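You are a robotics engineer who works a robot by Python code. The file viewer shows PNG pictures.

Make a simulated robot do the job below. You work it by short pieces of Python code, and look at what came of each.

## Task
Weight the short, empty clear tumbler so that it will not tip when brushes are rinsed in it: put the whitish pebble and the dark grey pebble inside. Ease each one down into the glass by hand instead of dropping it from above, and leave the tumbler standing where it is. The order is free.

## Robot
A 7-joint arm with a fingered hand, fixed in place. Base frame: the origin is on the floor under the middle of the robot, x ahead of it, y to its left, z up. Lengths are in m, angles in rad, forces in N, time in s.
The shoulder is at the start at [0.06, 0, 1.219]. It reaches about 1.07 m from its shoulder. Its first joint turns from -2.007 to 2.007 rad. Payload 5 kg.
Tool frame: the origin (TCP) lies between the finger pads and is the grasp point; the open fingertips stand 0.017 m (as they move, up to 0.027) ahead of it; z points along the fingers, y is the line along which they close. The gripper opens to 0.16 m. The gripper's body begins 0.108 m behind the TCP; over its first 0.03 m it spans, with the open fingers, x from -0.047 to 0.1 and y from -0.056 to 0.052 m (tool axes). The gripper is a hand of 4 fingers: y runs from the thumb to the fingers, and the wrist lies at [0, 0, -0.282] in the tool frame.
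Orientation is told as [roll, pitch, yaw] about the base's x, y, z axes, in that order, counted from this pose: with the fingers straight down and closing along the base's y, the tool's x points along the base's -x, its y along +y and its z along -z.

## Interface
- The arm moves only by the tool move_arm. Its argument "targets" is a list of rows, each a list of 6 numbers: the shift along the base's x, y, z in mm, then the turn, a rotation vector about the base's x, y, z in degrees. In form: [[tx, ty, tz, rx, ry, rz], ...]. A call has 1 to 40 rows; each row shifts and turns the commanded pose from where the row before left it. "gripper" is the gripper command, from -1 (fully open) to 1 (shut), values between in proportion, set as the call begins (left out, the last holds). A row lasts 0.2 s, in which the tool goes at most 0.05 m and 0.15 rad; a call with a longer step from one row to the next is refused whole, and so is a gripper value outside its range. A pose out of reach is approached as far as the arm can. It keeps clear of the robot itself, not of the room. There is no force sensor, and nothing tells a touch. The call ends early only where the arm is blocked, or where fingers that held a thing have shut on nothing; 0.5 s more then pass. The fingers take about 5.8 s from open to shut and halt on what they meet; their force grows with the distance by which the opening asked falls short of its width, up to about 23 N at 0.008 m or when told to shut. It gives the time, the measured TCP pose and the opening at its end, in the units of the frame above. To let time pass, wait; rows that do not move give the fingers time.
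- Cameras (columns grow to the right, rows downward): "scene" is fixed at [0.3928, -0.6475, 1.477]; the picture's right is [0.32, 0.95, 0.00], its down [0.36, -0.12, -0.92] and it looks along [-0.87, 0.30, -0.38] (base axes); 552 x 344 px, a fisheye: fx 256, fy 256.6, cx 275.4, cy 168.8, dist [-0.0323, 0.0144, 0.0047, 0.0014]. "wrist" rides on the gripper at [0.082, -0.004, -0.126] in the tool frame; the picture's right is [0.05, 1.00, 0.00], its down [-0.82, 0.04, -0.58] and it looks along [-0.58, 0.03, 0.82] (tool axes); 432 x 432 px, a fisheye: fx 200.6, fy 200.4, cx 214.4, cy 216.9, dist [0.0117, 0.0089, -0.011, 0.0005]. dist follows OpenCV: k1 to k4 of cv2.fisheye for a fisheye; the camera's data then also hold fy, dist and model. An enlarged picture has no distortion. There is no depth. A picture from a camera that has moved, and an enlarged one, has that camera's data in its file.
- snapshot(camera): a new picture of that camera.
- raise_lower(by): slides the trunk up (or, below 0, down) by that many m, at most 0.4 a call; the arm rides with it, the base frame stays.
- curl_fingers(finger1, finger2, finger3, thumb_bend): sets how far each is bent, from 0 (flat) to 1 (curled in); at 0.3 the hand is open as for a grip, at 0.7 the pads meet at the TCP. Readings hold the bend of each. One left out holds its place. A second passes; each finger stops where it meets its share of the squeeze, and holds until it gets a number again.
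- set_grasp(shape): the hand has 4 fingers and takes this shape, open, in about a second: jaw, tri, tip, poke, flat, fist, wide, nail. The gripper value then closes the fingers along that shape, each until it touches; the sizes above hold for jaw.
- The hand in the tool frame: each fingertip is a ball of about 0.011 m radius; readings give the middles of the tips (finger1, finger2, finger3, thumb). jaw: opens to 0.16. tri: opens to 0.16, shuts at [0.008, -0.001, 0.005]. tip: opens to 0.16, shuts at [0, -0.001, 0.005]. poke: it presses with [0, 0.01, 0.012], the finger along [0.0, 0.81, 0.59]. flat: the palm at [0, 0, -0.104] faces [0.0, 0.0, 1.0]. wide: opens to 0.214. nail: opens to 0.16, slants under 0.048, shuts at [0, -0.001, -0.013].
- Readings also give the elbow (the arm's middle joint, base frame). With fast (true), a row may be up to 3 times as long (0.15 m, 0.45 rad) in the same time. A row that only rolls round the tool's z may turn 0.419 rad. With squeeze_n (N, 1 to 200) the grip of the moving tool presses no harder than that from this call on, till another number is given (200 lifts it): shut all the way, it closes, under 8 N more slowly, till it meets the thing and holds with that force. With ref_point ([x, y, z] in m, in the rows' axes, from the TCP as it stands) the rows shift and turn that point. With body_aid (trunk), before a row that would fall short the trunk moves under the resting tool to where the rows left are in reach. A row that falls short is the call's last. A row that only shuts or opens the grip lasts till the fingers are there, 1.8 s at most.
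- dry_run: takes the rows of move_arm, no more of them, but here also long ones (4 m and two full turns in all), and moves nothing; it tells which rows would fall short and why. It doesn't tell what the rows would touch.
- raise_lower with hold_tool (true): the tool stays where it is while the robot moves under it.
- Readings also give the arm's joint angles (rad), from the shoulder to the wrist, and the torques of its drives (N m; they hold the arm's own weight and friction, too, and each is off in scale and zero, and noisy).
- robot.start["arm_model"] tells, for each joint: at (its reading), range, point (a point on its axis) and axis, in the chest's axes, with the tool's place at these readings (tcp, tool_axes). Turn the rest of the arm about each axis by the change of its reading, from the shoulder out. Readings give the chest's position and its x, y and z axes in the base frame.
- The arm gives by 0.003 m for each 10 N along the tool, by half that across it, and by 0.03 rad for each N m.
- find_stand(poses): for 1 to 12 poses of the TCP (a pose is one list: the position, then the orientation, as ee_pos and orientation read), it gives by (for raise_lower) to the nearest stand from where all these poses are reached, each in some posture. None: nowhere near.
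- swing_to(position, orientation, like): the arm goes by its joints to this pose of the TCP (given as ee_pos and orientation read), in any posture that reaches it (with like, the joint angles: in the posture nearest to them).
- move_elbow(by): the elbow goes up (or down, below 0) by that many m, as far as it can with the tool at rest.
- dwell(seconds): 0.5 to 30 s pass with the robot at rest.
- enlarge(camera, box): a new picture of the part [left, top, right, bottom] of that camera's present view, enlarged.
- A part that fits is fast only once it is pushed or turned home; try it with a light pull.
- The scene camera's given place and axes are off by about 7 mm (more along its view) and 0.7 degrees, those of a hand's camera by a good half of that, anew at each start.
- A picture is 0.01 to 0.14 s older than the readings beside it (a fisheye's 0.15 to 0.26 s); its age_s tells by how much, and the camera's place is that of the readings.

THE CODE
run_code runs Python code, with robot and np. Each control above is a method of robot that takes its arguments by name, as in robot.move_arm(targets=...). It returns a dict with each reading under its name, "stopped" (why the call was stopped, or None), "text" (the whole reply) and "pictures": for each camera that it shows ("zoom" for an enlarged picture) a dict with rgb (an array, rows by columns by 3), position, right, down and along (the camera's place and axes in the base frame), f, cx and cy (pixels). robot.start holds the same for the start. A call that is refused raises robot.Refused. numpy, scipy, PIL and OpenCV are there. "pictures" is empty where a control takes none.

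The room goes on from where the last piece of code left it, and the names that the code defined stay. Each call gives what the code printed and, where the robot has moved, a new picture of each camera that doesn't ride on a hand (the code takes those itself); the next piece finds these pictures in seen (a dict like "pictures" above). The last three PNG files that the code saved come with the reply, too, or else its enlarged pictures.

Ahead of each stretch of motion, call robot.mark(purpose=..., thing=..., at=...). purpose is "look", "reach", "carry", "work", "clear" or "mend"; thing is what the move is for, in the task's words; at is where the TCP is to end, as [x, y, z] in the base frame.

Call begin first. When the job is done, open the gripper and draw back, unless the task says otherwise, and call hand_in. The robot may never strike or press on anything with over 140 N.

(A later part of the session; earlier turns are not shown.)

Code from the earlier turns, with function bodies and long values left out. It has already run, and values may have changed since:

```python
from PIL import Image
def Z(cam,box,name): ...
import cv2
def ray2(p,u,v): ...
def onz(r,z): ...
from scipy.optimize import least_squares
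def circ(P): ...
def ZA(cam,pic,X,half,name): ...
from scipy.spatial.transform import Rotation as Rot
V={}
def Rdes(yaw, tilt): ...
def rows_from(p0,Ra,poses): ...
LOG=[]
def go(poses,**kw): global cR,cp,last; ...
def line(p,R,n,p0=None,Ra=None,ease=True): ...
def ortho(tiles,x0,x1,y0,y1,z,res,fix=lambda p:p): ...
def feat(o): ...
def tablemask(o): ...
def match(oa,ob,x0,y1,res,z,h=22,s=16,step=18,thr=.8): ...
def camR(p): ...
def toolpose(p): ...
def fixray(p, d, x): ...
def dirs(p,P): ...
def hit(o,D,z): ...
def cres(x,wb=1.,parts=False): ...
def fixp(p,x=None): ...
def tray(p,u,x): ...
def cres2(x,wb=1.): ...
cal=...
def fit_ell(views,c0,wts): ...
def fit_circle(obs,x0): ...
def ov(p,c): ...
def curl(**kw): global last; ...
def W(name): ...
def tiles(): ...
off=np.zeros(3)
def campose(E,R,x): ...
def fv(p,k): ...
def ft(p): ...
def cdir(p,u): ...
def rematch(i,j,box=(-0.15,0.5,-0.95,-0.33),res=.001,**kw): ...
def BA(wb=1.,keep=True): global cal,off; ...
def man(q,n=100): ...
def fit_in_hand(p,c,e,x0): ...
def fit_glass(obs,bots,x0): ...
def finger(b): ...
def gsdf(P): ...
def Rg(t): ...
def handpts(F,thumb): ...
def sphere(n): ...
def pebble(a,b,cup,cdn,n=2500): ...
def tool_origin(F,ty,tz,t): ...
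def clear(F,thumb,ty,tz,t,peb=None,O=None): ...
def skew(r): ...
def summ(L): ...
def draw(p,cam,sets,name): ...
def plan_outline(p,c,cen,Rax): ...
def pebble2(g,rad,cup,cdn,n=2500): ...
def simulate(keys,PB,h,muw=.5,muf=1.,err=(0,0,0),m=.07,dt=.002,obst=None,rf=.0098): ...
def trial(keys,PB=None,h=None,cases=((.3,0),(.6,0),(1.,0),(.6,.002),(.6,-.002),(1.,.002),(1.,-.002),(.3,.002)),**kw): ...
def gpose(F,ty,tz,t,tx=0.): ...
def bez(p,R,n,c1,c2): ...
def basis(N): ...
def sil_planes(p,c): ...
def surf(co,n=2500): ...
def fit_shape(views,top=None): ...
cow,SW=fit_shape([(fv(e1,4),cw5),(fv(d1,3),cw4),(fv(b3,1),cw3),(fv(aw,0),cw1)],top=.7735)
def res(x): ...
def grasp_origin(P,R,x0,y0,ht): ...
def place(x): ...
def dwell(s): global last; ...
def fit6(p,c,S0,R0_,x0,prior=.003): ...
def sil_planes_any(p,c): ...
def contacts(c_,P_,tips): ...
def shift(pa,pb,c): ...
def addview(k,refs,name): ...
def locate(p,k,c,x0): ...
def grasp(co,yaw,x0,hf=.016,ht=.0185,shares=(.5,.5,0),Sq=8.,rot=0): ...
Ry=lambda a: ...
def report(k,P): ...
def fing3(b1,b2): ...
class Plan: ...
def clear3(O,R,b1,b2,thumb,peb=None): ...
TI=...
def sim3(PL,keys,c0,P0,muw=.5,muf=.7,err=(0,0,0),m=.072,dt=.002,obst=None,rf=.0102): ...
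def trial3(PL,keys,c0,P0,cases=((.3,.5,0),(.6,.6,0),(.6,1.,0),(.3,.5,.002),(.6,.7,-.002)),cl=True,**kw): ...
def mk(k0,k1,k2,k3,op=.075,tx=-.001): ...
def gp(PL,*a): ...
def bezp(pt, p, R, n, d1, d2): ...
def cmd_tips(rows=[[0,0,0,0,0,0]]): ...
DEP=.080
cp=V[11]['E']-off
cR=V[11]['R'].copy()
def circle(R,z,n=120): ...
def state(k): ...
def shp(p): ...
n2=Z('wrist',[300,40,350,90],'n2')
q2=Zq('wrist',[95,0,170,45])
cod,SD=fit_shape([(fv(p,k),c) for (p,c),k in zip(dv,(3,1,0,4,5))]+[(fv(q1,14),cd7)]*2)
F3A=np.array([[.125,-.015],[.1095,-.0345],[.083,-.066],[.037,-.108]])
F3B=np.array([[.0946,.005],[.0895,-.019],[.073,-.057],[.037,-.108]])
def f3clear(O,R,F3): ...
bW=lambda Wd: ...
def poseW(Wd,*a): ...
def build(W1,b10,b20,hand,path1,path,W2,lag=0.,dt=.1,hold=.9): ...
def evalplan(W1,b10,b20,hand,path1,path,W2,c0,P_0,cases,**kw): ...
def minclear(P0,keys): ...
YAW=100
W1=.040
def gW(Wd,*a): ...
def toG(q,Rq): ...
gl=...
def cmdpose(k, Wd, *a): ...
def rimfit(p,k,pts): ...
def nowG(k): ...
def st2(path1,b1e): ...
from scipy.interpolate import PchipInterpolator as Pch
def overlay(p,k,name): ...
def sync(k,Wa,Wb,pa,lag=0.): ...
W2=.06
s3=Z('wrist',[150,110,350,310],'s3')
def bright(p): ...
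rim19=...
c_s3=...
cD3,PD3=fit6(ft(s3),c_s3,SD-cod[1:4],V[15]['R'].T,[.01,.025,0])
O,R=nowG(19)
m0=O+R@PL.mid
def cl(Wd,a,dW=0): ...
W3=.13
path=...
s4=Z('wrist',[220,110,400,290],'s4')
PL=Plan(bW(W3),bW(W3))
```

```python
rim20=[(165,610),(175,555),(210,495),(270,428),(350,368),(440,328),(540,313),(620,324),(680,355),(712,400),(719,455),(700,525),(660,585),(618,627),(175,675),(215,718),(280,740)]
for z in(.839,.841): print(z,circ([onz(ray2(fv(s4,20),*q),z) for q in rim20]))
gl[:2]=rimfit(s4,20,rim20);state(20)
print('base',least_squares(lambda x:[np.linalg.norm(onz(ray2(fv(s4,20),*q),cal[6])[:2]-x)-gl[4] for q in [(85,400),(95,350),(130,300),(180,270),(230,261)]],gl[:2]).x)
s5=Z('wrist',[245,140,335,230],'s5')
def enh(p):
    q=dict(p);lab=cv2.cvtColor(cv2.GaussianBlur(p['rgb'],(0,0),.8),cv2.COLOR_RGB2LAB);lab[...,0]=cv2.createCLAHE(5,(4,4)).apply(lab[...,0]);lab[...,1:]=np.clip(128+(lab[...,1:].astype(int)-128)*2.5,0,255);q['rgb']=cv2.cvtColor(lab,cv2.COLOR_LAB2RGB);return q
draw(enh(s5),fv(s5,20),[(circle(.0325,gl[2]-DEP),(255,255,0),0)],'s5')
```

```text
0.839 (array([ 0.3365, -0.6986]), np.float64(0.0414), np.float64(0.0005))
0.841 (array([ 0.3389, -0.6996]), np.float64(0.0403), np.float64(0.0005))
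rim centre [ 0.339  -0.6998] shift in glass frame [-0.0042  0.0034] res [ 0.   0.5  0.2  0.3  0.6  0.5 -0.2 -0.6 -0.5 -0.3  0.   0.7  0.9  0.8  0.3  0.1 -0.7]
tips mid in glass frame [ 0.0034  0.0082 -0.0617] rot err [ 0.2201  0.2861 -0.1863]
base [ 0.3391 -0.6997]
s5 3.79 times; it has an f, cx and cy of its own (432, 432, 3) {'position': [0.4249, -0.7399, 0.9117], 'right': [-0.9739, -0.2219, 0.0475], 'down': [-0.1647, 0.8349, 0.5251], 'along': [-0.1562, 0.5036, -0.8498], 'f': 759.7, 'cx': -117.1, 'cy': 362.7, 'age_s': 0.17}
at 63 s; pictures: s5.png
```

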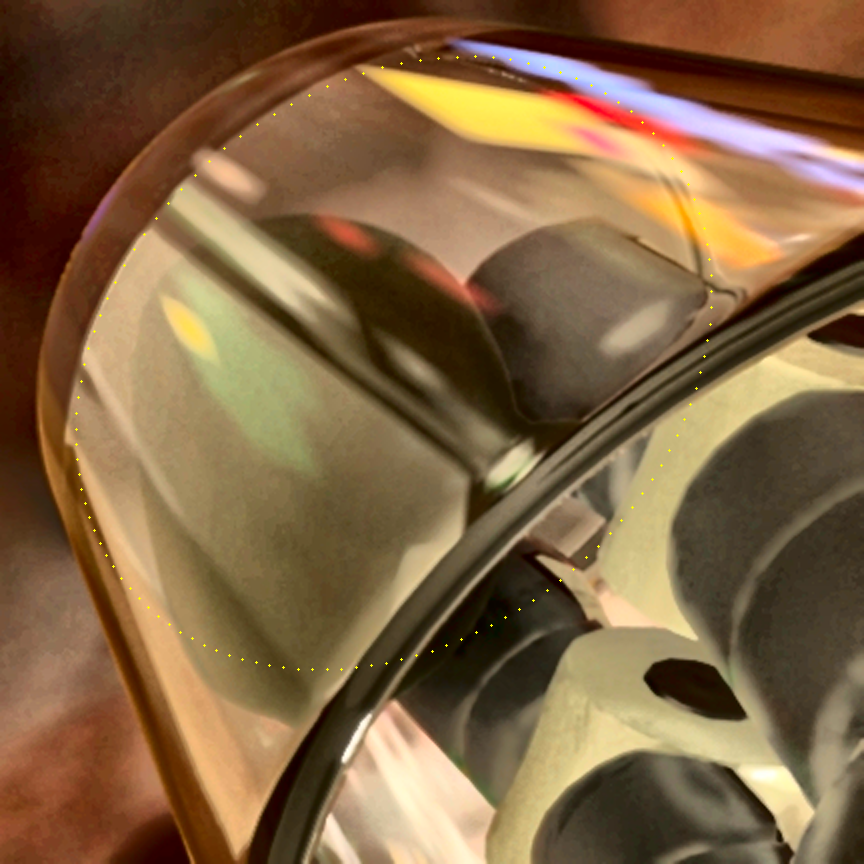

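```python
O,R=nowG(20);print(clear3(O,R,.377,.378,TI(.38)).round(1))
Rz=Rot.from_euler('z',YAW,degrees=True).as_matrix()
pts=[(300,213),(390,232),(460,285),(505,370),(230,232),(165,290),(135,380),(140,480),(160,590),(205,680),(290,725)]
D=np.array([Rz.T@ray2(fv(s5,20),*q)[1] for q in pts]);o=Rz.T@(fv(s5,20)['position']-gl[:3])
for z in(-.048,-.052,-.056,-.060,-.065):
    s=least_squares(lambda x:np.linalg.norm(np.cross(D,np.r_[x[:2],z]-o),axis=1)-x[2],[0,-.014,.02]);c=np.r_[s.x[:2],z]
    print(z,s.x,'to tips',[round(np.linalg.norm(O+R@np.array(t)-c),4) for t in last['fingertips'][:2]],'to wall',gsdf(c[None])[0])
print((O+fing3(.377,.378)@R.T)[:,:3].round(4).tolist(),(O+np.c_[np.full(4,-.03),F3A]@R.T).round(4).tolist())
```

```text
[ 8.8  1.1 84.8 11.5  5.4 39.8]
-0.048 [-0.0045 -0.0201  0.0183] to tips [np.float64(0.0313), np.float64(0.0383)] to wall [0.0141]
-0.052 [-0.0029 -0.0182  0.0189] to tips [np.float64(0.0285), np.float64(0.0347)] to wall [0.016]
-0.056 [-0.0013 -0.0163  0.0196] to tips [np.float64(0.0263), np.float64(0.0313)] to wall [0.0178]
-0.06 [ 0.0002 -0.0145  0.0202] to tips [np.float64(0.0247), np.float64(0.0283)] to wall [0.0195]
-0.065 [ 0.0022 -0.0121  0.021 ] to tips [np.float64(0.0239), np.float64(0.0253)] to wall [0.0213]
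[[[-0.0116, 0.0073, -0.0608], [-0.01, 0.0118, -0.0365], [-0.0074, 0.0045, 0.0043]], [[0.0183, 0.0072, -0.0628], [0.0199, 0.0117, -0.0385], [0.0226, 0.0045, 0.0023]]] [[0.0497, 0.0563, -0.0412], [0.0509, 0.04, -0.0224], [0.053, 0.0121, 0.0078], [0.0557, -0.0357, 0.0476]]
at 63 s; pictures: none, as the robot has not moved
```

```python
m0=O+R@PL.mid
path=sync(20,W3,W3,[(0,*m0,-2.5,3.5),(.4,.0005,.0112,-.0615,-3,3),(.6,0,.0118,-.060,-3,2.7),(1.0,0,.0125,-.046,-3,2),(1.4,0,.0125,-.012,-2,1),(1.8,0,.0125,.03,0,0),(2.0,0,.0135,.04,0,0)])
robot.mark(purpose='clear',thing='dark grey pebble',at=path[-1][0].tolist())
r=go(path)
w23=addview(21,(6,13,18),'w23');state(21);V[21]['cR']=cR.copy()
s6=ZA('wrist',fv(w23,21),gl[:3]-[0,0,.02],60,'s6');overlay(bright(s6),21,'s6')
s7=ZA('wrist',fv(w23,21),[.146,-.8285,.76],30,'s7')
```

```text
0.2 0.13 [5.9, 0.2, 83.0, 10.8, 4.1, 40.5]
0.4 0.13 [4.3, 0.3, 81.8, 10.7, 3.4, 41.1]
0.6 0.13 [3.5, 0.4, 81.0, 12.3, 3.5, 42.8]
0.8 0.13 [3.4, 0.5, 80.2, 17.4, 5.5, 48.2]
1.0 0.13 [3.6, 0.9, 80.5, 26.4, 9.4, 57.4]
1.2 0.13 [4.2, 1.8, 82.1, 42.3, 16.7, 72.2]
1.4 0.13 [5.7, 3.2, 84.4, 63.4, 25.5, 91.3]
1.6 0.13 [10.3, 7.9, 89.0, 89.1, 37.4, 113.3]
1.8 0.13 [24.4, 23.1, 94.2, 111.0, 51.9, 132.4]
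2.0 0.13 [33.0, 31.9, 96.8, 121.0, 60.7, 142.4]
{'stopped': None, 'time': 65.2, 'ee_pos': [0.3967, -0.675, 0.8878], 'orientation': [0.001, 0.001, 1.744], 'width': 0.1307, 'bend': [0.38, 0.38, 0.02, 0.38], 'fingertips': [[0.0298, 0.075, 0.0073], [-0.0005, 0.0756, 0.0075], [-0.0302, 0.1236, -0.0137], [0.0006, -0.0783, 0.0049]], 'joint angles': [1.134, 1.264, 0.073, 0.742, -0.456, 1.34, 1.51], 'joint torques': [0.24, -35.41, 0.03, -11.46, -0.16, 0.09, -0.12]}
cam-derived tcp [ 0.3967 -0.676   0.8873] cmd [ 0.3957 -0.6768  0.8879] rot err deg [ 0.1294  0.3945 -0.0988]
cal [-0.005   0.0029  0.0022 -0.0008 -0.0027 -0.0025  0.749 ] matches [77, 130, 116] E [ 0.3973 -0.6752  0.8868] E-cmd [ 0.0016  0.0016 -0.0011]
tips mid in glass frame [-0.0009  0.0143  0.0395] rot err [ 0.0565  0.3188 -0.1835]
s6 2.79 times; it has an f, cx and cy of its own (432, 432, 3) {'position': [0.4148, -0.7559, 1.013], 'right': [-0.9744, -0.2247, 0.0015], 'down': [-0.1828, 0.7962, 0.5767], 'along': [-0.1308, 0.5617, -0.8169], 'f': 559.9, 'cx': 4.1, 'cy': 415.2, 'age_s': 0.187}
s7 1.29 times; it has an f, cx and cy of its own (432, 432, 3) {'position': [0.4148, -0.7559, 1.013], 'right': [-0.9744, -0.2247, 0.0015], 'down': [-0.1828, 0.7962, 0.5767], 'along': [-0.1308, 0.5617, -0.8169], 'f': 258.4, 'cx': -122.2, 'cy': 553.8, 'age_s': 0.187}
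at 65 s; pictures: scene, w23.png, s6.png, s7.png
```

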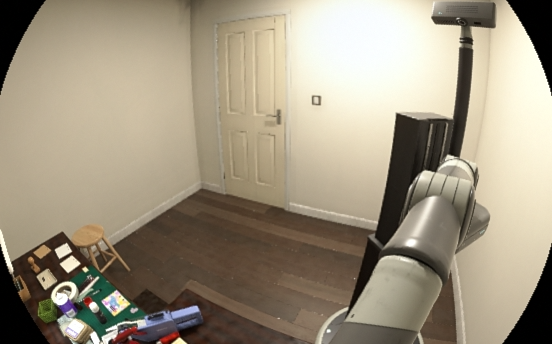

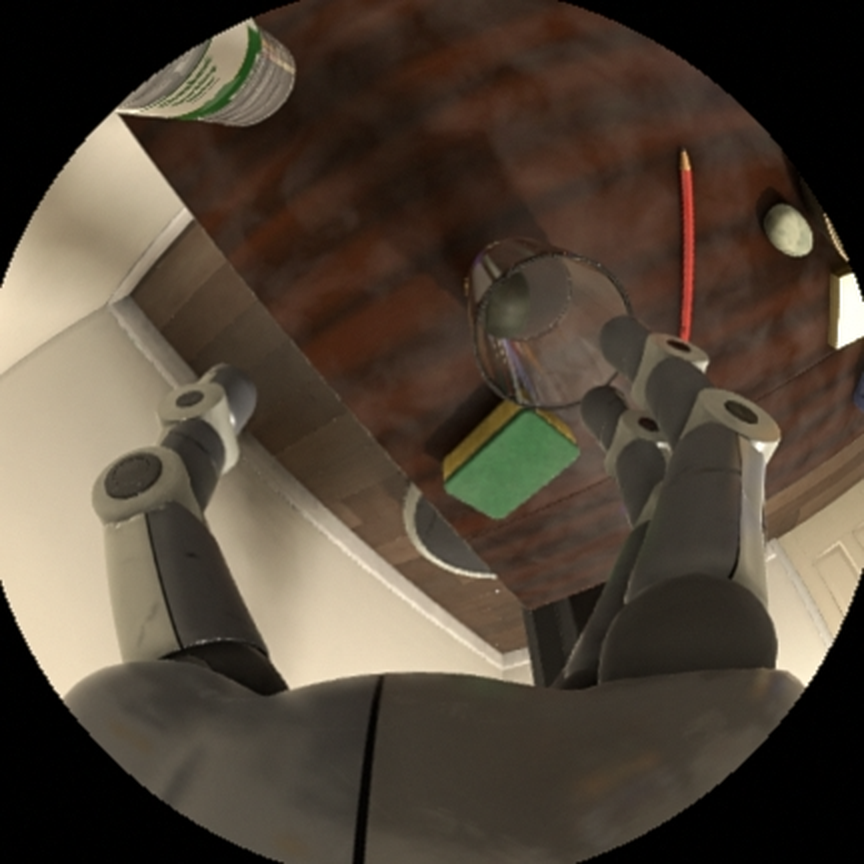

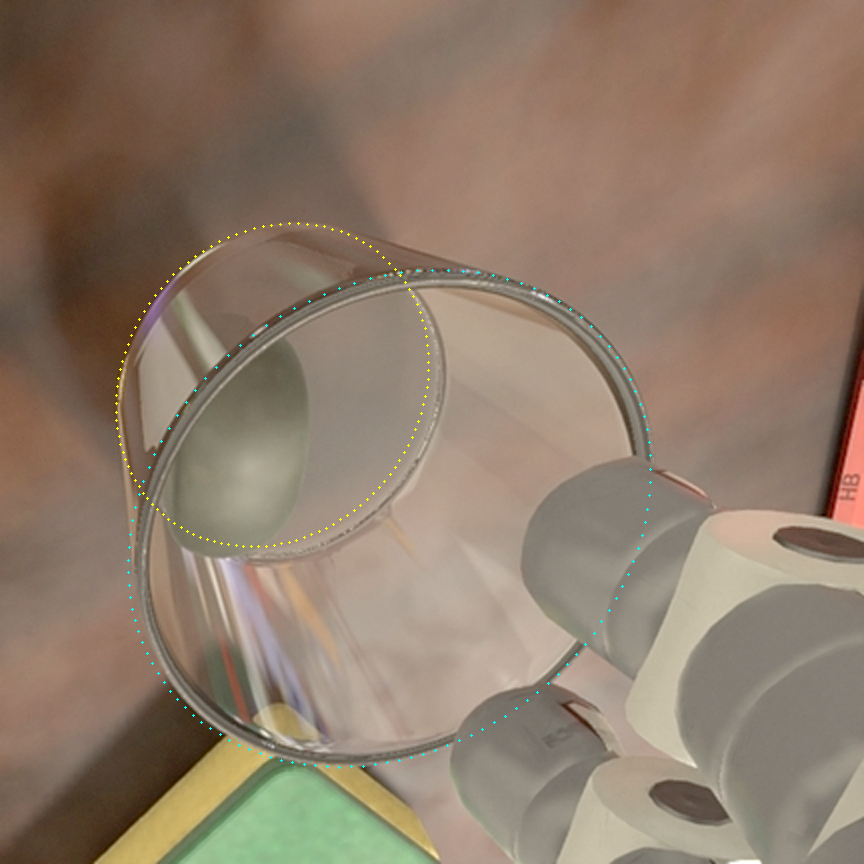

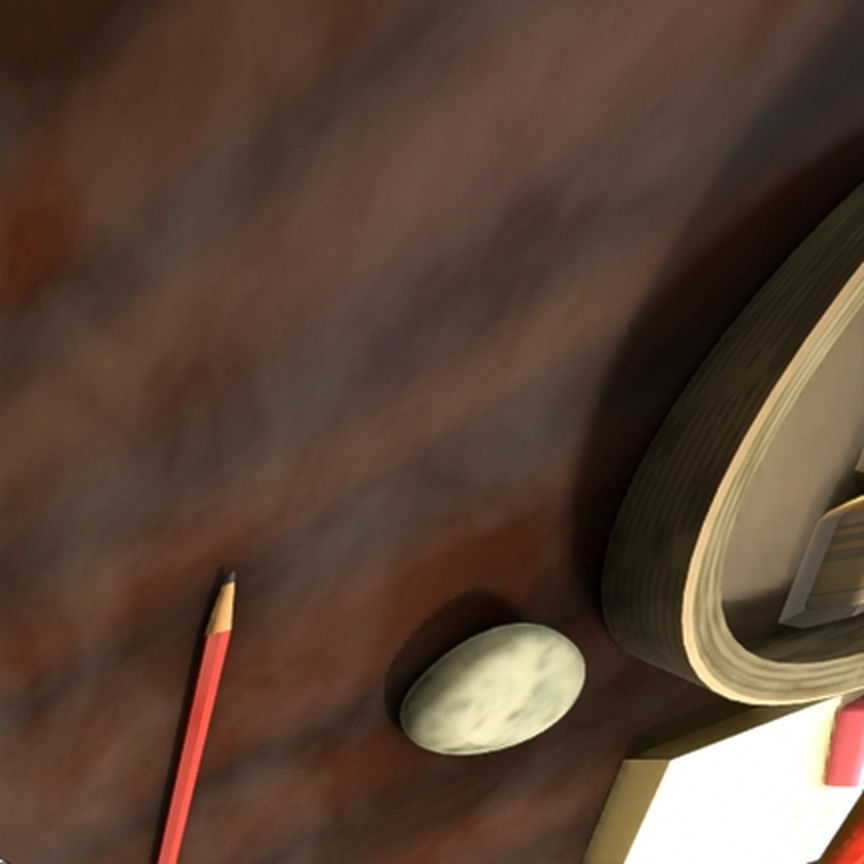

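```python
rim21=[(137,570),(146,490),(180,415),(235,350),(310,300),(390,273),(470,270),(550,290),(610,335),(643,395),(651,450),(150,650),(200,715),(270,755),(350,766),(440,746),(560,675)]
gl[:2]=rimfit(s6,21,rim21)
c_n2=man([(368,385),(420,398),(468,432),(496,475),(503,525),(490,580),(452,630),(390,671),(305,691),(245,681),(203,645),(187,590),(200,530),(240,467),(300,411)])
c_s7=man([(525,623),(560,631),(580,652),(585,675),(572,705),(540,732),(500,749),(455,755),(420,747),(402,728),(402,705),(420,675),(455,646),(490,630)])
Image.fromarray(q2['rgb']).resize((864,864),Image.LANCZOS).save('q2.png')
cow2,SW2=fit_shape([(fv(n2,13),c_n2),(fv(s7,21),c_s7)])
trim=[(fv(n2,13),[(612,5),(600,110),(597,210),(603,310),(625,390),(670,460),(730,515),(790,540),(855,547)]),(fv(s7,21),[(860,266),(800,345),(745,435),(705,525),(683,610),(690,670),(730,698),(790,706),(850,697)])]
tbase=[(fv(n2,13),[(553,10),(535,130),(529,220),(538,310),(565,390),(610,450)]),(fv(s7,21),[(860,185),(760,285),(680,400),(620,510),(602,590),(620,640)])]
tray=fit_glass(trim,tbase,[.085,-.92,.785,.077,.07])
```

```text
rim centre [ 0.3383 -0.7002] shift in glass frame [-0.0003  0.0007] res [-0.6 -0.2  0.1  0.2  0.1 -0.  -0.2  0.1  0.2 -0.  -0.6  0.1 -0.1  0.2  0.2 -0.5  0.1]
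rms 0.00012 centre [ 0.1459 -0.8269  0.7644] height 0.0329
glass [ 0.0881 -0.9155  0.7846  0.0778  0.0621] 0.0004523039909211012
at 65 s; pictures: q2.png
```

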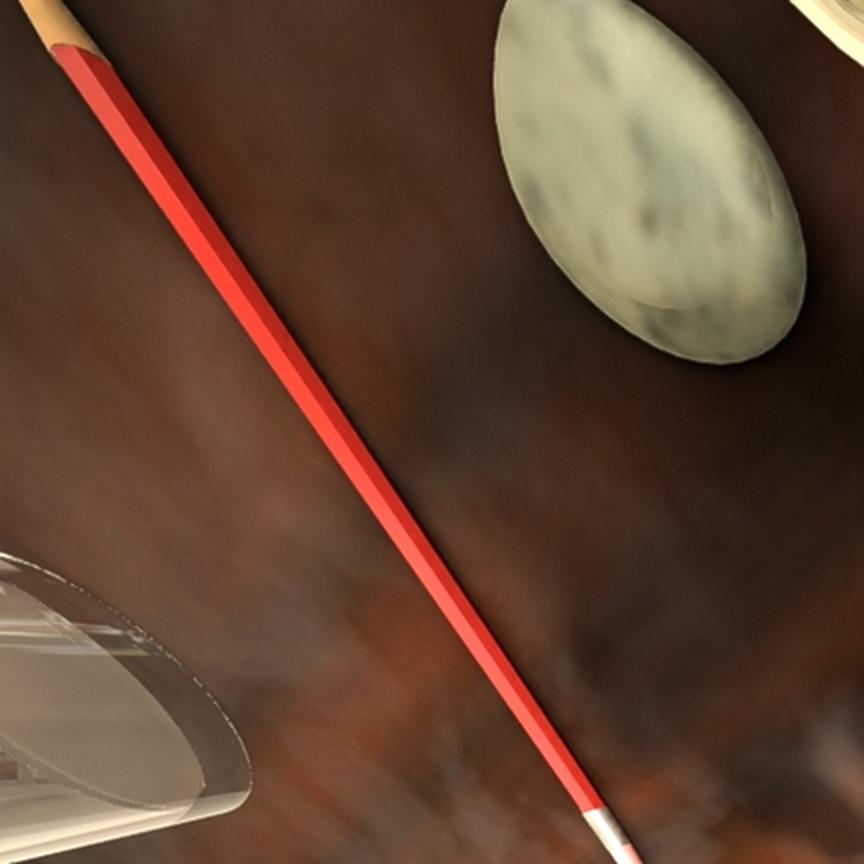

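```python
import inspect
s=robot.snapshot(camera='scene'); w=robot.snapshot(camera='wrist')
from PIL import Image
Image.fromarray(s['pictures']['scene']['rgb']).resize((1104,688)).save('a_scene.png')
Image.fromarray(w['pictures']['wrist']['rgb']).resize((864,864)).save('a_wrist.png')
```

```text
at 65 s; pictures: a_scene.png, a_wrist.png
```

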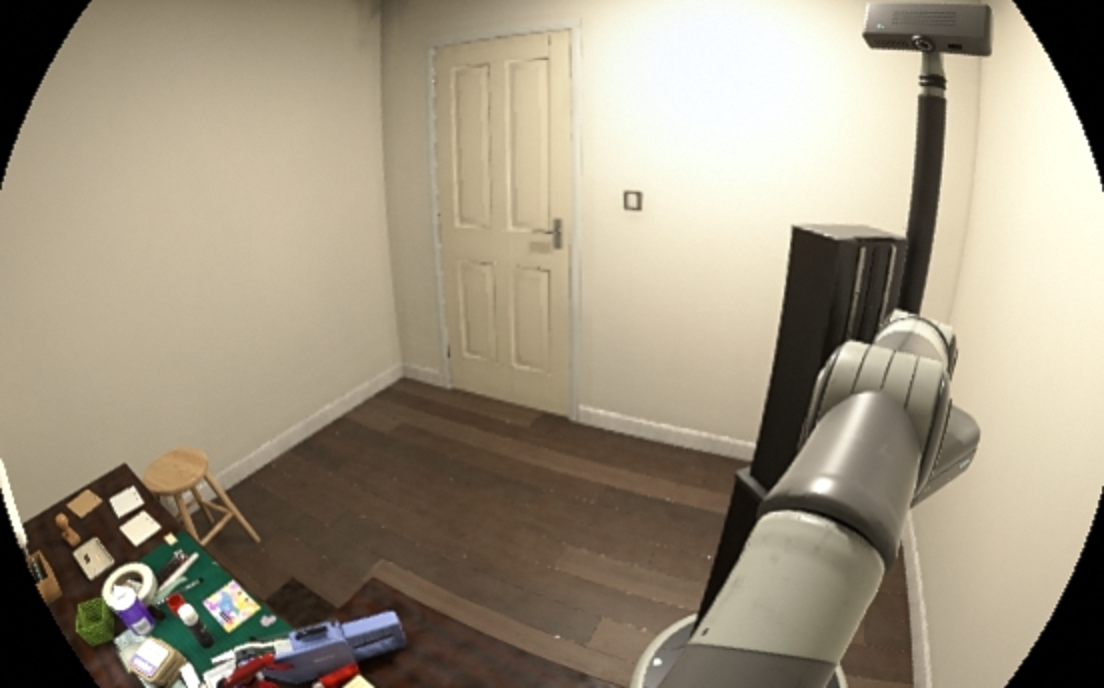

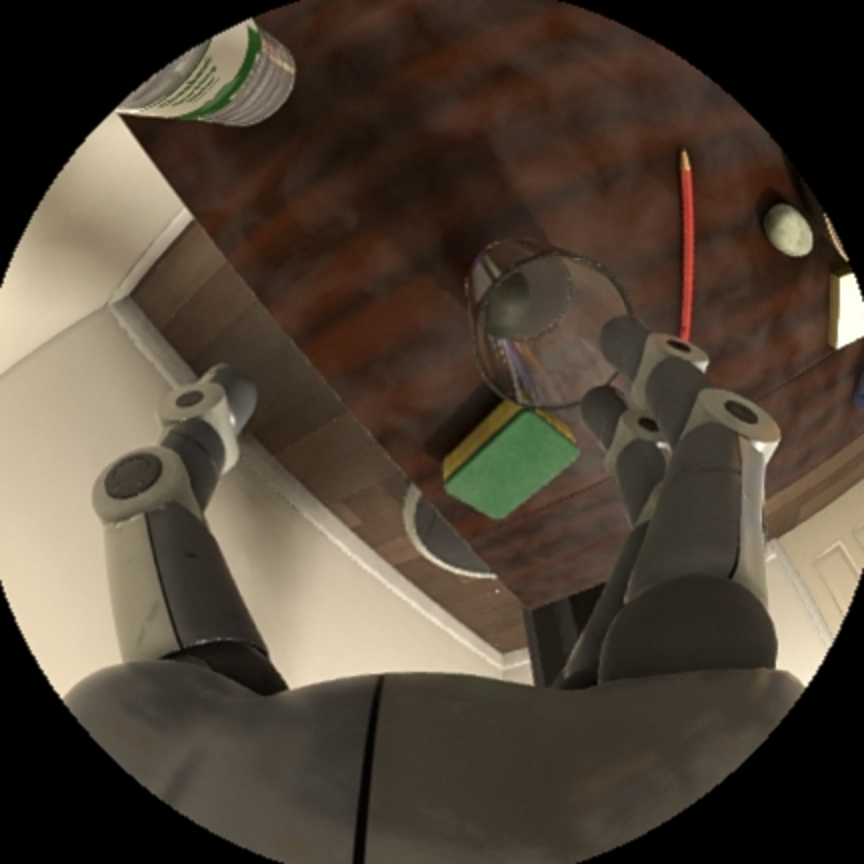

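```python
print(F3A,F3B,TI(.4),TI(.6),DEP)
Image.fromarray(n2['rgb']).resize((864,864),Image.LANCZOS).save('b1.png')
Image.fromarray(V[13]['w']['rgb']).resize((864,864),Image.LANCZOS).save('b2.png')
Image.fromarray(s7['rgb']).resize((864,864),Image.LANCZOS).save('b3.png')
```

```text
[[ 0.125  -0.015 ]
 [ 0.1095 -0.0345]
 [ 0.083  -0.066 ]
 [ 0.037  -0.108 ]] [[ 0.0946  0.005 ]
 [ 0.0895 -0.019 ]
 [ 0.073  -0.057 ]
 [ 0.037  -0.108 ]] [[-0.0728  0.0038]
 [-0.0683 -0.0218]
 [-0.0656 -0.057 ]] [[-0.0337  0.0036]
 [-0.041  -0.0201]
 [-0.061  -0.0553]] 0.08
at 65 s; pictures: b1.png, b2.png, b3.png
```

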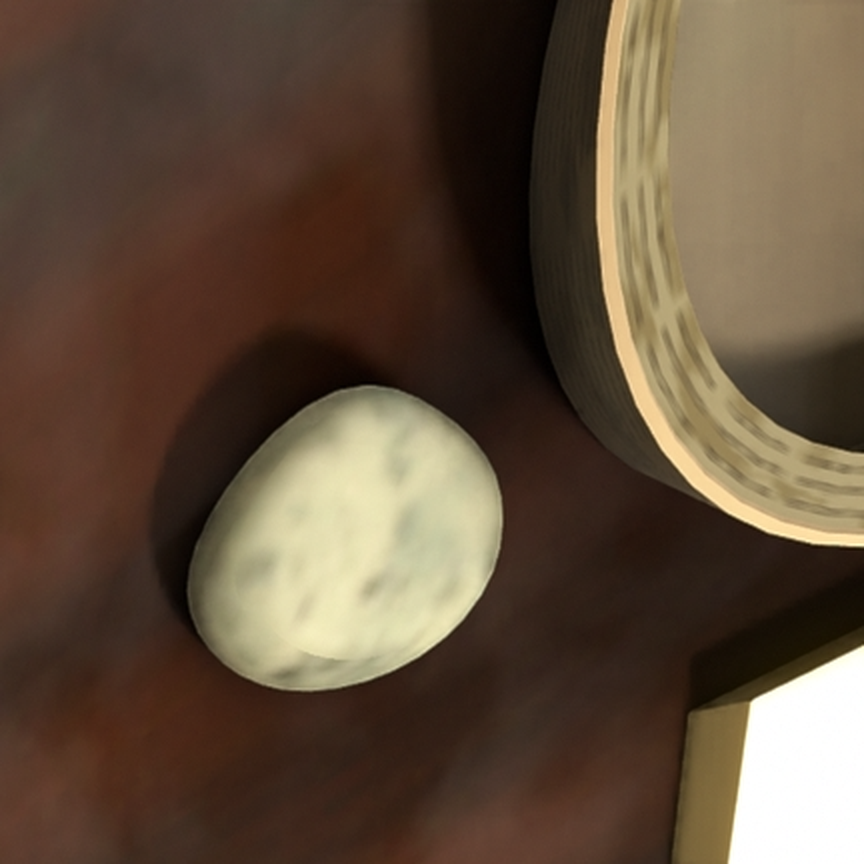

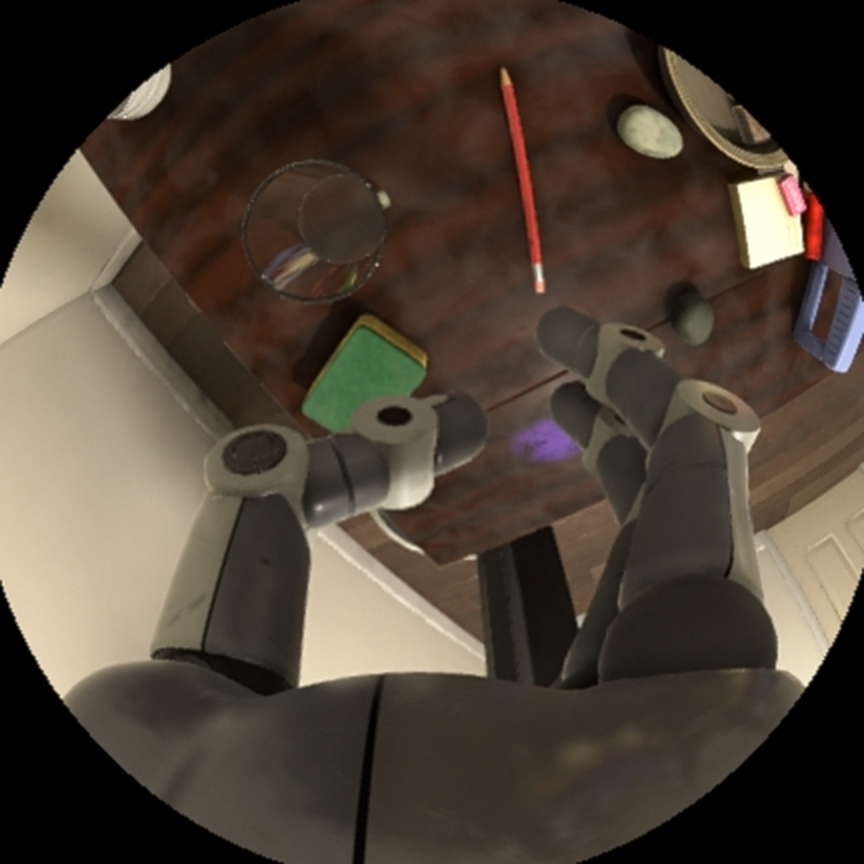

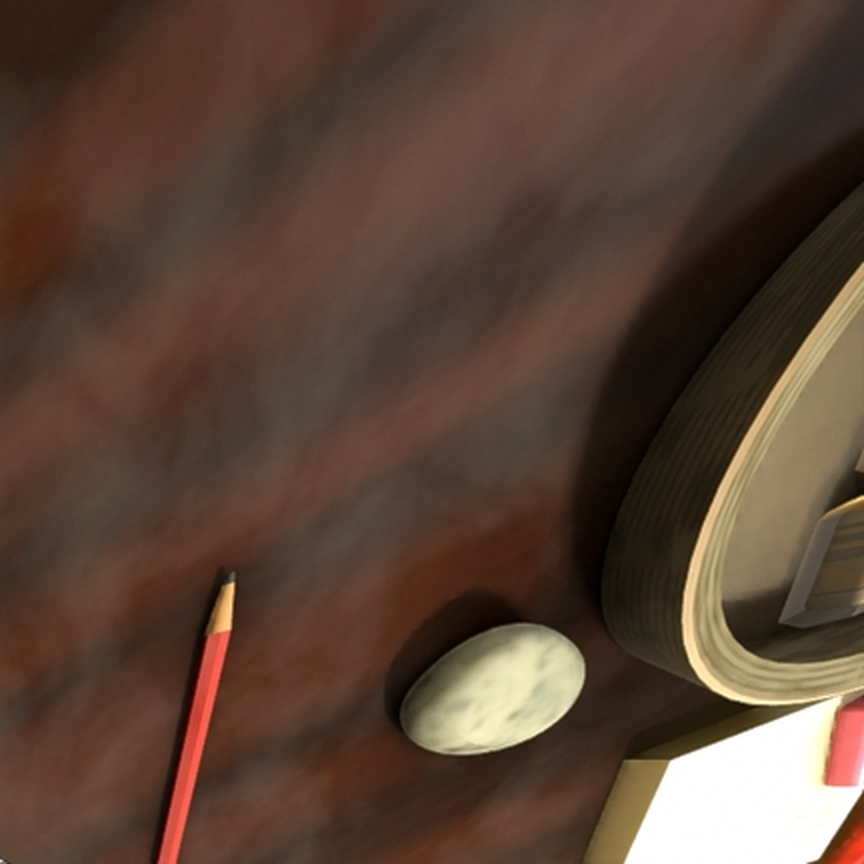

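```python
TZ=cal[6]
def handW(E,R,Wd):
    b=bW(Wd);J=fing3(b,b);s=np.linspace(0,1,9)[:,None];seg=lambda Q:np.vstack([Q[l]*(1-s)+Q[l+1]*s for l in range(len(Q)-1)])
    return [(E+seg(Q)@R.T,r) for Q,r in((J[0],.0115),(J[1],.0115),(np.c_[np.full(4,-.03),F3A],.0115),(np.c_[np.zeros(3),TI(max(b,.3))],.0135))]
def thumbT(Wd): return np.r_[0,TI(max(bW(Wd),.3))[0]]
def roomclear(E,R,Wd,peb=None):
    H=handW(E,R,Wd);o={}
    def cyl(P,c,Rr,top): return np.hypot(np.maximum(np.hypot(*(P[:,:2]-c).T)-Rr,0),np.maximum(P[:,2]-top,0))
    o['glass']=min((cyl(P,gl[:2],.04,gl[2])-r).min() for P,r in H)
    def trd(P):
        q=np.c_[np.hypot(*(P[:,:2]-tray[:2]).T),P[:,2]];a=np.array([tray[4]+.004,TZ]);b=np.array([tray[3],tray[2]]);t=np.clip((q-a)@(b-a)/((b-a)@(b-a)),0,1)[:,None];return np.linalg.norm(q-a-t*(b-a),axis=1)
    o['tray']=min((trd(P)-r).min() for P,r in H)
    o['pad']=min((np.hypot(np.maximum((P[:,:2]-[.055,-.83])@[.768,.64],0),np.maximum(P[:,2]-TZ-.014,0))-r).min() for P,r in H)
    if peb is not None: o['peb']=min((np.linalg.norm(P[:,None]-peb[None,::3],axis=2)-r).min() for P,r in H)
    o={k:round(float(v)*1000,1) for k,v in o.items()};o['h']=[round(float(P[0,2]-TZ)*1000,1) for P,r in H];o['reach']=round(float(np.linalg.norm(E-.282*R[:,2]-[.06,0,1.219])),4);return o
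Rk=Rdes(40,1)@Ry(19);Tk=np.array([.163,-.861,TZ+.0215])
for dz in (0,.02,.04):
    E=Tk+[0,0,dz]-Rk@thumbT(.13);print(E,roomclear(E,Rk,.13,SW2))
pre=Tk+[0,0,.038]-Rk@thumbT(.13)-off
path=bezp(thumbT(.13),pre,Rk,13,np.array([-.15,-.06,.012]),np.array([.02,.01,.09]))
for p,R in path: print(p,roomclear(p+off,R,.13,SW2))
rw=np.array(rows_from(cp,cR,path));print(np.linalg.norm(rw[:,:3],axis=1).max(),np.linalg.norm(rw[:,3:],axis=1).max())
print(robot.dry_run(targets=rows_from(cp,cR,path+[(pre-[0,0,.038],Rk)]))['text'])
print(sorted({(r['bend'][3],tuple(r['fingertips'][3][1:])) for r in LOG}))
```

```text
[ 0.1138 -0.8004  0.7728] {'glass': 153.1, 'tray': 5.0, 'pad': 24.0, 'peb': 5.1, 'h': [26.2, 16.4, 26.0, 21.5], 'reach': 0.7689}
[ 0.1138 -0.8004  0.7928] {'glass': 157.1, 'tray': 2.5, 'pad': 34.9, 'peb': 14.6, 'h': [46.2, 36.4, 46.0, 41.5], 'reach': 0.7645}
[ 0.1138 -0.8004  0.8128] {'glass': 163.3, 'tray': 16.3, 'pad': 50.4, 'peb': 28.7, 'h': [66.2, 56.4, 66.0, 61.5], 'reach': 0.7606}
[ 0.3824 -0.6798  0.8893] {'glass': 29.9, 'tray': 230.3, 'pad': 283.0, 'peb': 197.4, 'h': [133.8, 133.4, 154.4, 135.9], 'reach': 0.7496}
[ 0.3583 -0.6861  0.8916] {'glass': 35.1, 'tray': 212.8, 'pad': 265.0, 'peb': 180.3, 'h': [137.2, 136.3, 157.1, 137.6], 'reach': 0.7415}
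[ 0.3262 -0.6961  0.8941] {'glass': 41.5, 'tray': 191.0, 'pad': 240.9, 'peb': 160.2, 'h': [141.1, 139.5, 160.1, 139.5], 'reach': 0.7333}
[ 0.2891 -0.7099  0.8961] {'glass': 35.3, 'tray': 168.4, 'pad': 213.4, 'peb': 141.5, 'h': [144.5, 142.1, 162.2, 140.8], 'reach': 0.7276}
[ 0.2501 -0.7267  0.8964] {'glass': 35.1, 'tray': 148.2, 'pad': 185.5, 'peb': 128.2, 'h': [146.3, 142.8, 162.1, 140.6], 'reach': 0.726}
[ 0.2125 -0.7452  0.8939] {'glass': 49.3, 'tray': 131.9, 'pad': 159.7, 'peb': 121.8, 'h': [145.1, 140.6, 158.9, 138.0], 'reach': 0.7285}
[ 0.1792 -0.7632  0.8879] {'glass': 81.9, 'tray': 119.0, 'pad': 137.1, 'peb': 120.1, 'h': [140.1, 134.5, 151.5, 132.1], 'reach': 0.7342}
[ 0.1522 -0.779   0.8779] {'glass': 115.2, 'tray': 107.8, 'pad': 117.3, 'peb': 96.5, 'h': [130.8, 124.2, 139.6, 122.6], 'reach': 0.7412}
[ 0.1327 -0.7909  0.8644] {'glass': 142.2, 'tray': 80.4, 'pad': 98.9, 'peb': 74.0, 'h': [117.7, 110.0, 124.0, 109.8], 'reach': 0.7481}
[ 0.1205 -0.7983  0.8486] {'glass': 158.0, 'tray': 56.0, 'pad': 81.5, 'peb': 56.8, 'h': [102.0, 93.5, 106.0, 94.9], 'reach': 0.7537}
[ 0.1143 -0.8017  0.8327] {'glass': 164.2, 'tray': 36.5, 'pad': 66.0, 'peb': 43.2, 'h': [85.9, 76.8, 88.0, 79.8], 'reach': 0.7575}
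[ 0.1123 -0.8023  0.8193] {'glass': 165.9, 'tray': 22.3, 'pad': 54.5, 'peb': 33.0, 'h': [72.3, 62.8, 72.9, 67.1], 'reach': 0.7598}
[ 0.1121 -0.8019  0.8113] {'glass': 162.6, 'tray': 14.6, 'pad': 48.8, 'peb': 27.1, 'h': [64.2, 54.4, 64.0, 59.5], 'reach': 0.7609}
42.42828347283353 6.770101636109897
every row is in reach
fingertips at the last pose, as now bent (base frame): [[0.042, -0.762, 0.775], [0.064, -0.744, 0.765], [0.059, -0.684, 0.775], [0.162, -0.861, 0.77]]
[(0.28, (-0.0925, 0.0042)), (0.38, (-0.0783, 0.0049)), (0.55, (-0.041, 0.0043)), (0.56, (-0.0418, 0.0034)), (0.57, (-0.0393, 0.0041)), (0.6, (-0.0325, 0.0044)), (0.62, (-0.0285, 0.004)), (0.62, (-0.0282, 0.0046)), (0.72, (-0.0082, 0.0014)), (0.72, (-0.0065, 0.0006)), (0.73, (-0.0052, -0.0009)), (0.74, (-0.0047, -0.002)), (0.74, (-0.0042, -0.0003)), (0.77, (0.0008, -0.0023)), (0.77, (0.0011, -0.0024)), (0.78, (0.0026, -0.0038)), (0.8, (0.0055, -0.0058)), (0.8, (0.0065, -0.005)), (0.8, (0.0072, -0.0062)), (0.81, (0.0087, -0.0098)), (0.83, (0.0101, -0.011)), (0.83, (0.0105, -0.0118)), (0.83, (0.0109, -0.0101)), (0.83, (0.0121, -0.0112)), (0.83, (0.013, -0.0109)), (0.84, (0.0109, -0.0101))]
at 65 s; pictures: scene
```

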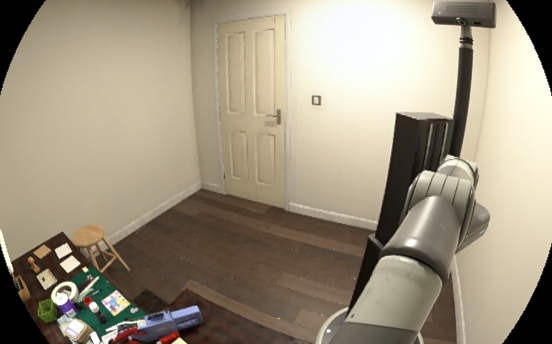

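```python
Rk=Rdes(40,0)@Ry(20);Tk=np.array([.164,-.861,TZ+.0195])
fin=Tk-Rk@thumbT(.13)-off;pre=fin-.04*Rk[:,2]
path=bezp(thumbT(.13),pre,Rk,13,np.array([-.15,-.06,.015]),-.09*Rk[:,2])
C=[roomclear(p+off,R,.13,SW2) for p,R in path];print({k:min(c[k] for c in C) for k in ('glass','tray','pad','peb')},roomclear(fin+off,Rk,.13,SW2))
t=robot.dry_run(targets=rows_from(cp,cR,path+[(fin,Rk)]))['text'];assert t.startswith('every'),t
robot.mark(purpose='mend',thing='whitish pebble',at=fin.tolist())
go(path)
w22=addview(22,[13,14,21],'w22');V[22]['cR']=cR.copy()
t1=ZA('wrist',w22,[.146,-.827,.763],48,'t1');t2=ZA('wrist',w22,[.125,-.875,.77],85,'t2')
```

```text
{'glass': 30.2, 'tray': 22.8, 'pad': 58.5, 'peb': 23.8} {'glass': 149.7, 'tray': 6.4, 'pad': 25.3, 'peb': 4.8, 'h': [27.4, 17.1, 27.0, 19.5], 'reach': 0.7712}
{'stopped': None, 'time': 68.3, 'ee_pos': [0.1246, -0.7908, 0.8099], 'orientation': [0.001, 0.346, 0.695], 'width': 0.1307, 'bend': [0.38, 0.38, 0.02, 0.38], 'fingertips': [[0.0298, 0.075, 0.0073], [-0.0005, 0.0756, 0.0075], [-0.0302, 0.1236, -0.0137], [0.0006, -0.0783, 0.0049]], 'joint angles': [1.272, 1.412, -0.304, 0.73, -0.288, 1.009, 2.459], 'joint torques': [-0.02, -36.36, -2.89, -10.19, -0.59, -0.28, -0.18]}
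cam-derived tcp [ 0.1263 -0.792   0.8079] cmd [ 0.1236 -0.7931  0.8102] rot err deg [ 0.2533 -0.0371 -0.1399]
cal [-0.0049  0.003   0.0021 -0.0009 -0.0028 -0.0025  0.7491] matches [14, 16, 3] E [ 0.1257 -0.7907  0.8093] E-cmd [ 0.002   0.0024 -0.0009]
t1 4.02 times; it has an f, cx and cy of its own (432, 432, 3) {'position': [0.1023, -0.8173, 0.9538], 'right': [-0.6768, 0.7359, 0.0194], 'down': [0.7128, 0.6484, 0.2673], 'along': [0.1841, 0.1948, -0.9634], 'f': 806.7, 'cx': 404.0, 'cy': 339.6, 'age_s': 0.17}
t2 1.47 times; it has an f, cx and cy of its own (432, 432, 3) {'position': [0.1023, -0.8173, 0.9538], 'right': [-0.6768, 0.7359, 0.0194], 'down': [0.7128, 0.6484, 0.2673], 'along': [0.1841, 0.1948, -0.9634], 'f': 295.8, 'cx': 393.5, 'cy': 415.2, 'age_s': 0.17}
at 68 s; pictures: scene, w22.png, t1.png, t2.png
```

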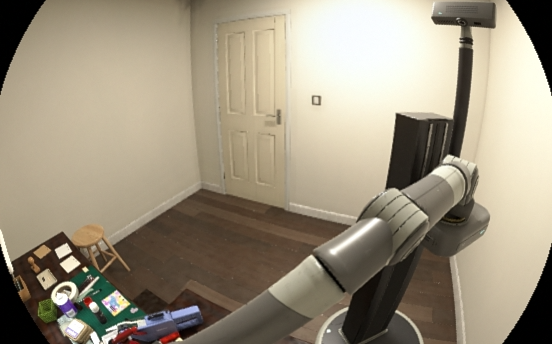

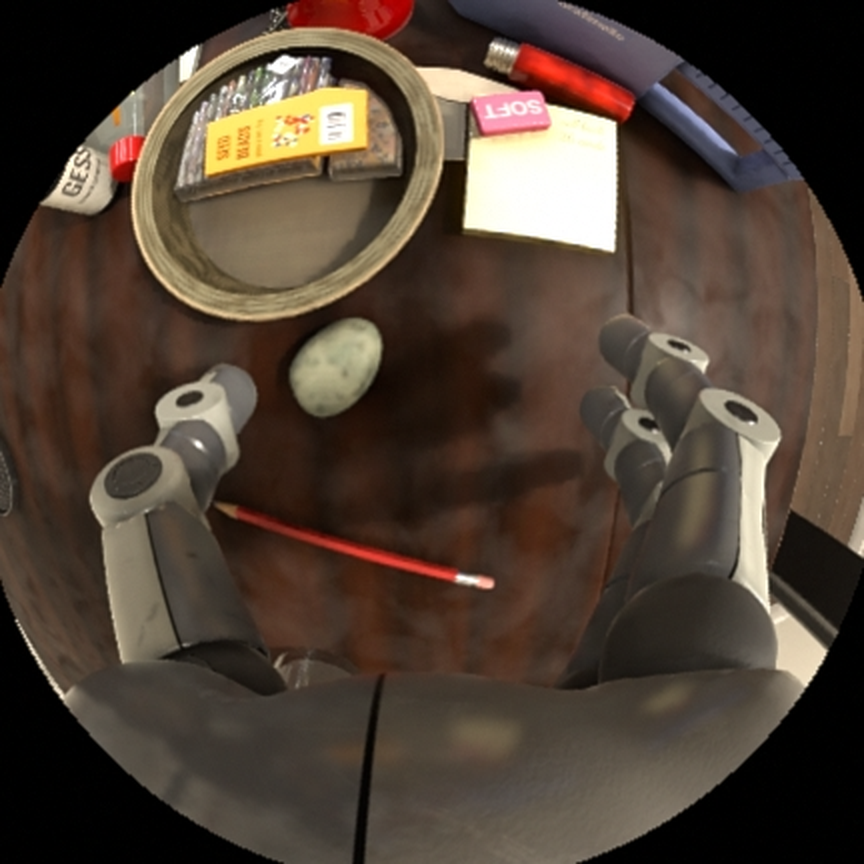

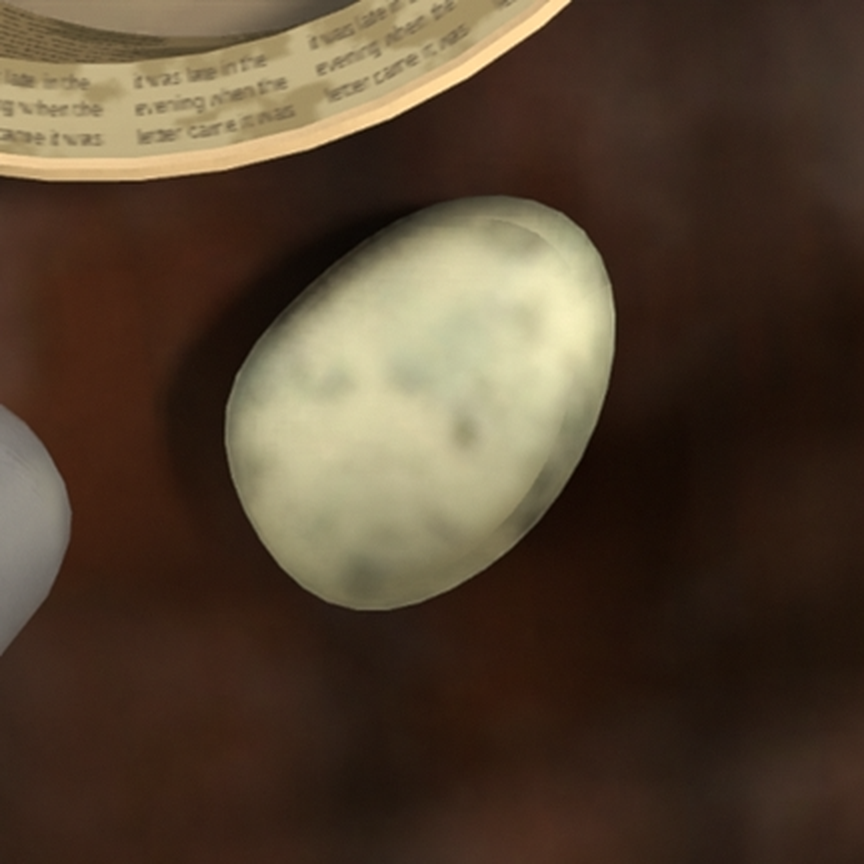

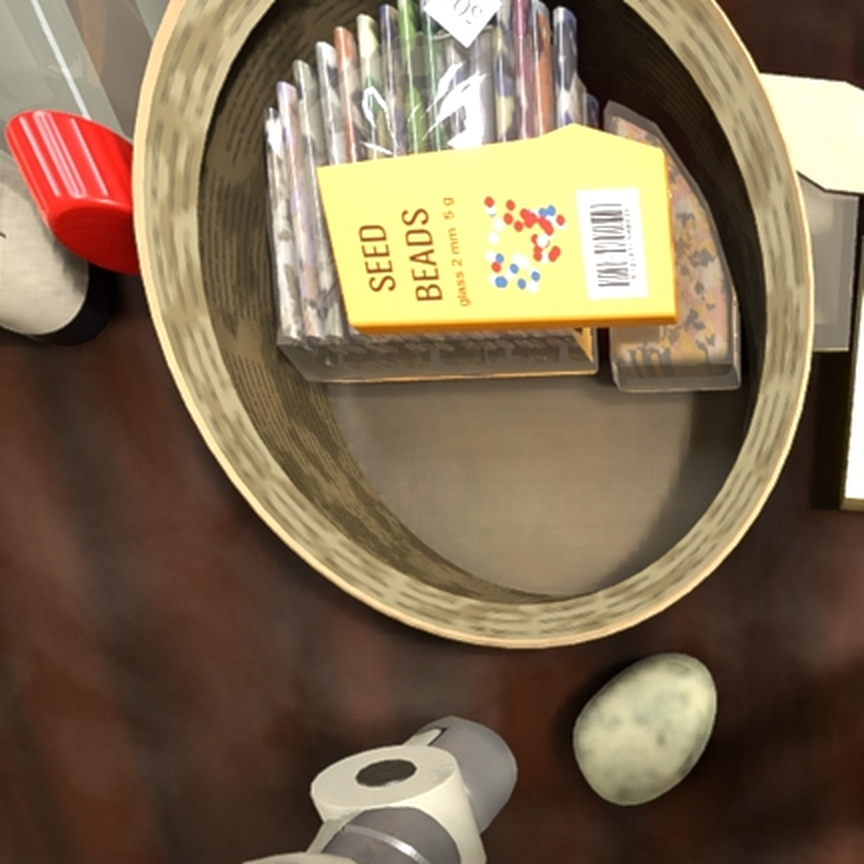

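```python
ot1=man([(500,196),(550,207),(590,240),(611,285),(615,335),(606,400),(578,468),(535,525),(480,572),(425,600),(375,610),(325,600),(280,565),(245,510),(226,440),(235,378),(275,325),(330,273),(390,226),(445,202)])
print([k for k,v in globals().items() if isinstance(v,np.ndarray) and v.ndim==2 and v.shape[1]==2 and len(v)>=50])
th=np.linspace(0,2*np.pi,120)
draw(t2,fv(t2,22),[(np.c_[tray[0]+tray[3]*np.cos(th),tray[1]+tray[3]*np.sin(th),0*th+tray[2]],(0,255,255),0),(SW2,(255,0,0),1),(Tk+.013*sphere(200),(0,255,0),1)],'o1')
```

```text
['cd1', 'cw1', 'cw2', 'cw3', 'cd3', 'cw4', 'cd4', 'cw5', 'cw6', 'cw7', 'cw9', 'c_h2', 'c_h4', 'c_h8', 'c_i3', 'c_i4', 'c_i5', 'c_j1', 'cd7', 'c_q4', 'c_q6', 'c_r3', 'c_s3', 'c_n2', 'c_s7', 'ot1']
at 68 s; pictures: o1.png
```

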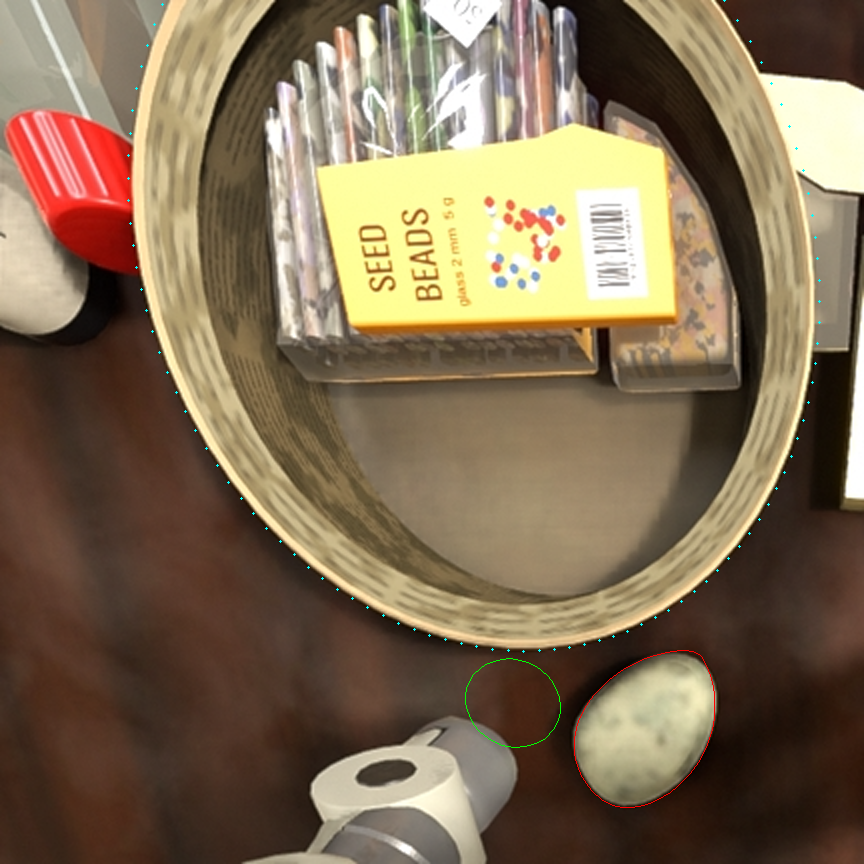

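```python
VW=[(fv(n2,13),c_n2),(fv(s7,21),c_s7),(fv(t1,22),ot1)]
cow2,SW2=fit_shape(VW)
from scipy.spatial import ConvexHull
def com(P):
    h=ConvexHull(P);o=P.mean(0);T=P[h.simplices]-o;v=abs(np.linalg.det(T));return o+(T.sum(1)/4*v[:,None]).sum(0)/v.sum(),v.sum()/6
cm,vol=com(SW2);print('com',cm,vol*1e6,com(SW))
def axes(P):
    a=np.radians(np.arange(-90,90));wd=np.ptp(P[:,:2]@np.array([np.cos(a),np.sin(a)]),axis=0);return np.degrees(a[wd.argmax()]),wd.max(),np.degrees(a[wd.argmin()]),wd.min()
print(axes(SW2),axes(SW))
N=sphere(2500);eq=abs(N[:,2])<.03
for a in range(0,360,30):
    i=(N@[np.cos(np.radians(a)),np.sin(np.radians(a)),0]).argmax();print(a,(SW2[i]-[*cm[:2],TZ]).round(4))
for yaw in (-30,-20,-10,0,10,150,160,170,180):
    print(yaw,[grasp(cow2,yaw,x0,.0149,.0177) for x0 in (.003,.006,.009)])
```

```text
rms 0.00019 centre [ 0.1458 -0.827   0.7641] height 0.0321
com [ 0.1466 -0.8269  0.7644] 31.04072260872203 (array([ 0.0608, -0.5895,  0.7604]), np.float64(2.5620303183435292e-05))
(np.float64(6.000000000000001), np.float64(0.05348157887333202), np.float64(88.0), np.float64(0.03705400242715562)) (np.float64(71.0), np.float64(0.05326562351307984), np.float64(-10.0), np.float64(0.0374707152253175))
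0 [0.0236 0.002  0.0119]
30 [0.022  0.0085 0.0126]
60 [0.0157 0.0142 0.0124]
90 [-0.      0.0179  0.0129]
120 [-0.0179  0.0136  0.013 ]
150 [-0.0277  0.0044  0.0149]
180 [-0.0295 -0.0014  0.0162]
210 [-0.0282 -0.0054  0.0164]
240 [-0.0194 -0.0135  0.0153]
270 [ 0.0005 -0.0191  0.0131]
300 [ 0.0147 -0.0159  0.0116]
330 [ 0.0204 -0.01    0.0116]
-30 [(0.32, [10.0, 29.0, -29.0]), (0.25, [14.0, 29.0, -28.0]), (0.21, [17.0, 29.0, -27.0])]
-20 [(0.26, [13.0, 28.0, -29.0]), (0.21, [16.0, 28.0, -28.0]), (0.19, [18.0, 28.0, -27.0])]
-10 [(0.32, [15.0, 27.0, -28.0]), (0.27, [17.0, 27.0, -28.0]), (0.24, [20.0, 26.0, -27.0])]
0 [(0.41, [17.0, 26.0, -29.0]), (0.35, [19.0, 26.0, -28.0]), (0.29, [21.0, 26.0, -28.0])]
10 [(0.48, [19.0, 26.0, -29.0]), (0.41, [21.0, 26.0, -29.0]), (0.33, [23.0, 25.0, -29.0])]
150 [(0.33, [13.0, 29.0, -29.0]), (0.25, [16.0, 29.0, -28.0]), (0.22, [19.0, 29.0, -26.0])]
160 [(0.28, [14.0, 28.0, -28.0]), (0.22, [17.0, 28.0, -27.0]), (0.22, [20.0, 28.0, -26.0])]
170 [(0.28, [15.0, 27.0, -27.0]), (0.23, [19.0, 27.0, -27.0]), (0.23, [21.0, 27.0, -26.0])]
180 [(0.36, [16.0, 27.0, -27.0]), (0.29, [20.0, 27.0, -27.0]), (0.24, [22.0, 26.0, -27.0])]
at 68 s; pictures: none, as the robot has not moved
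```

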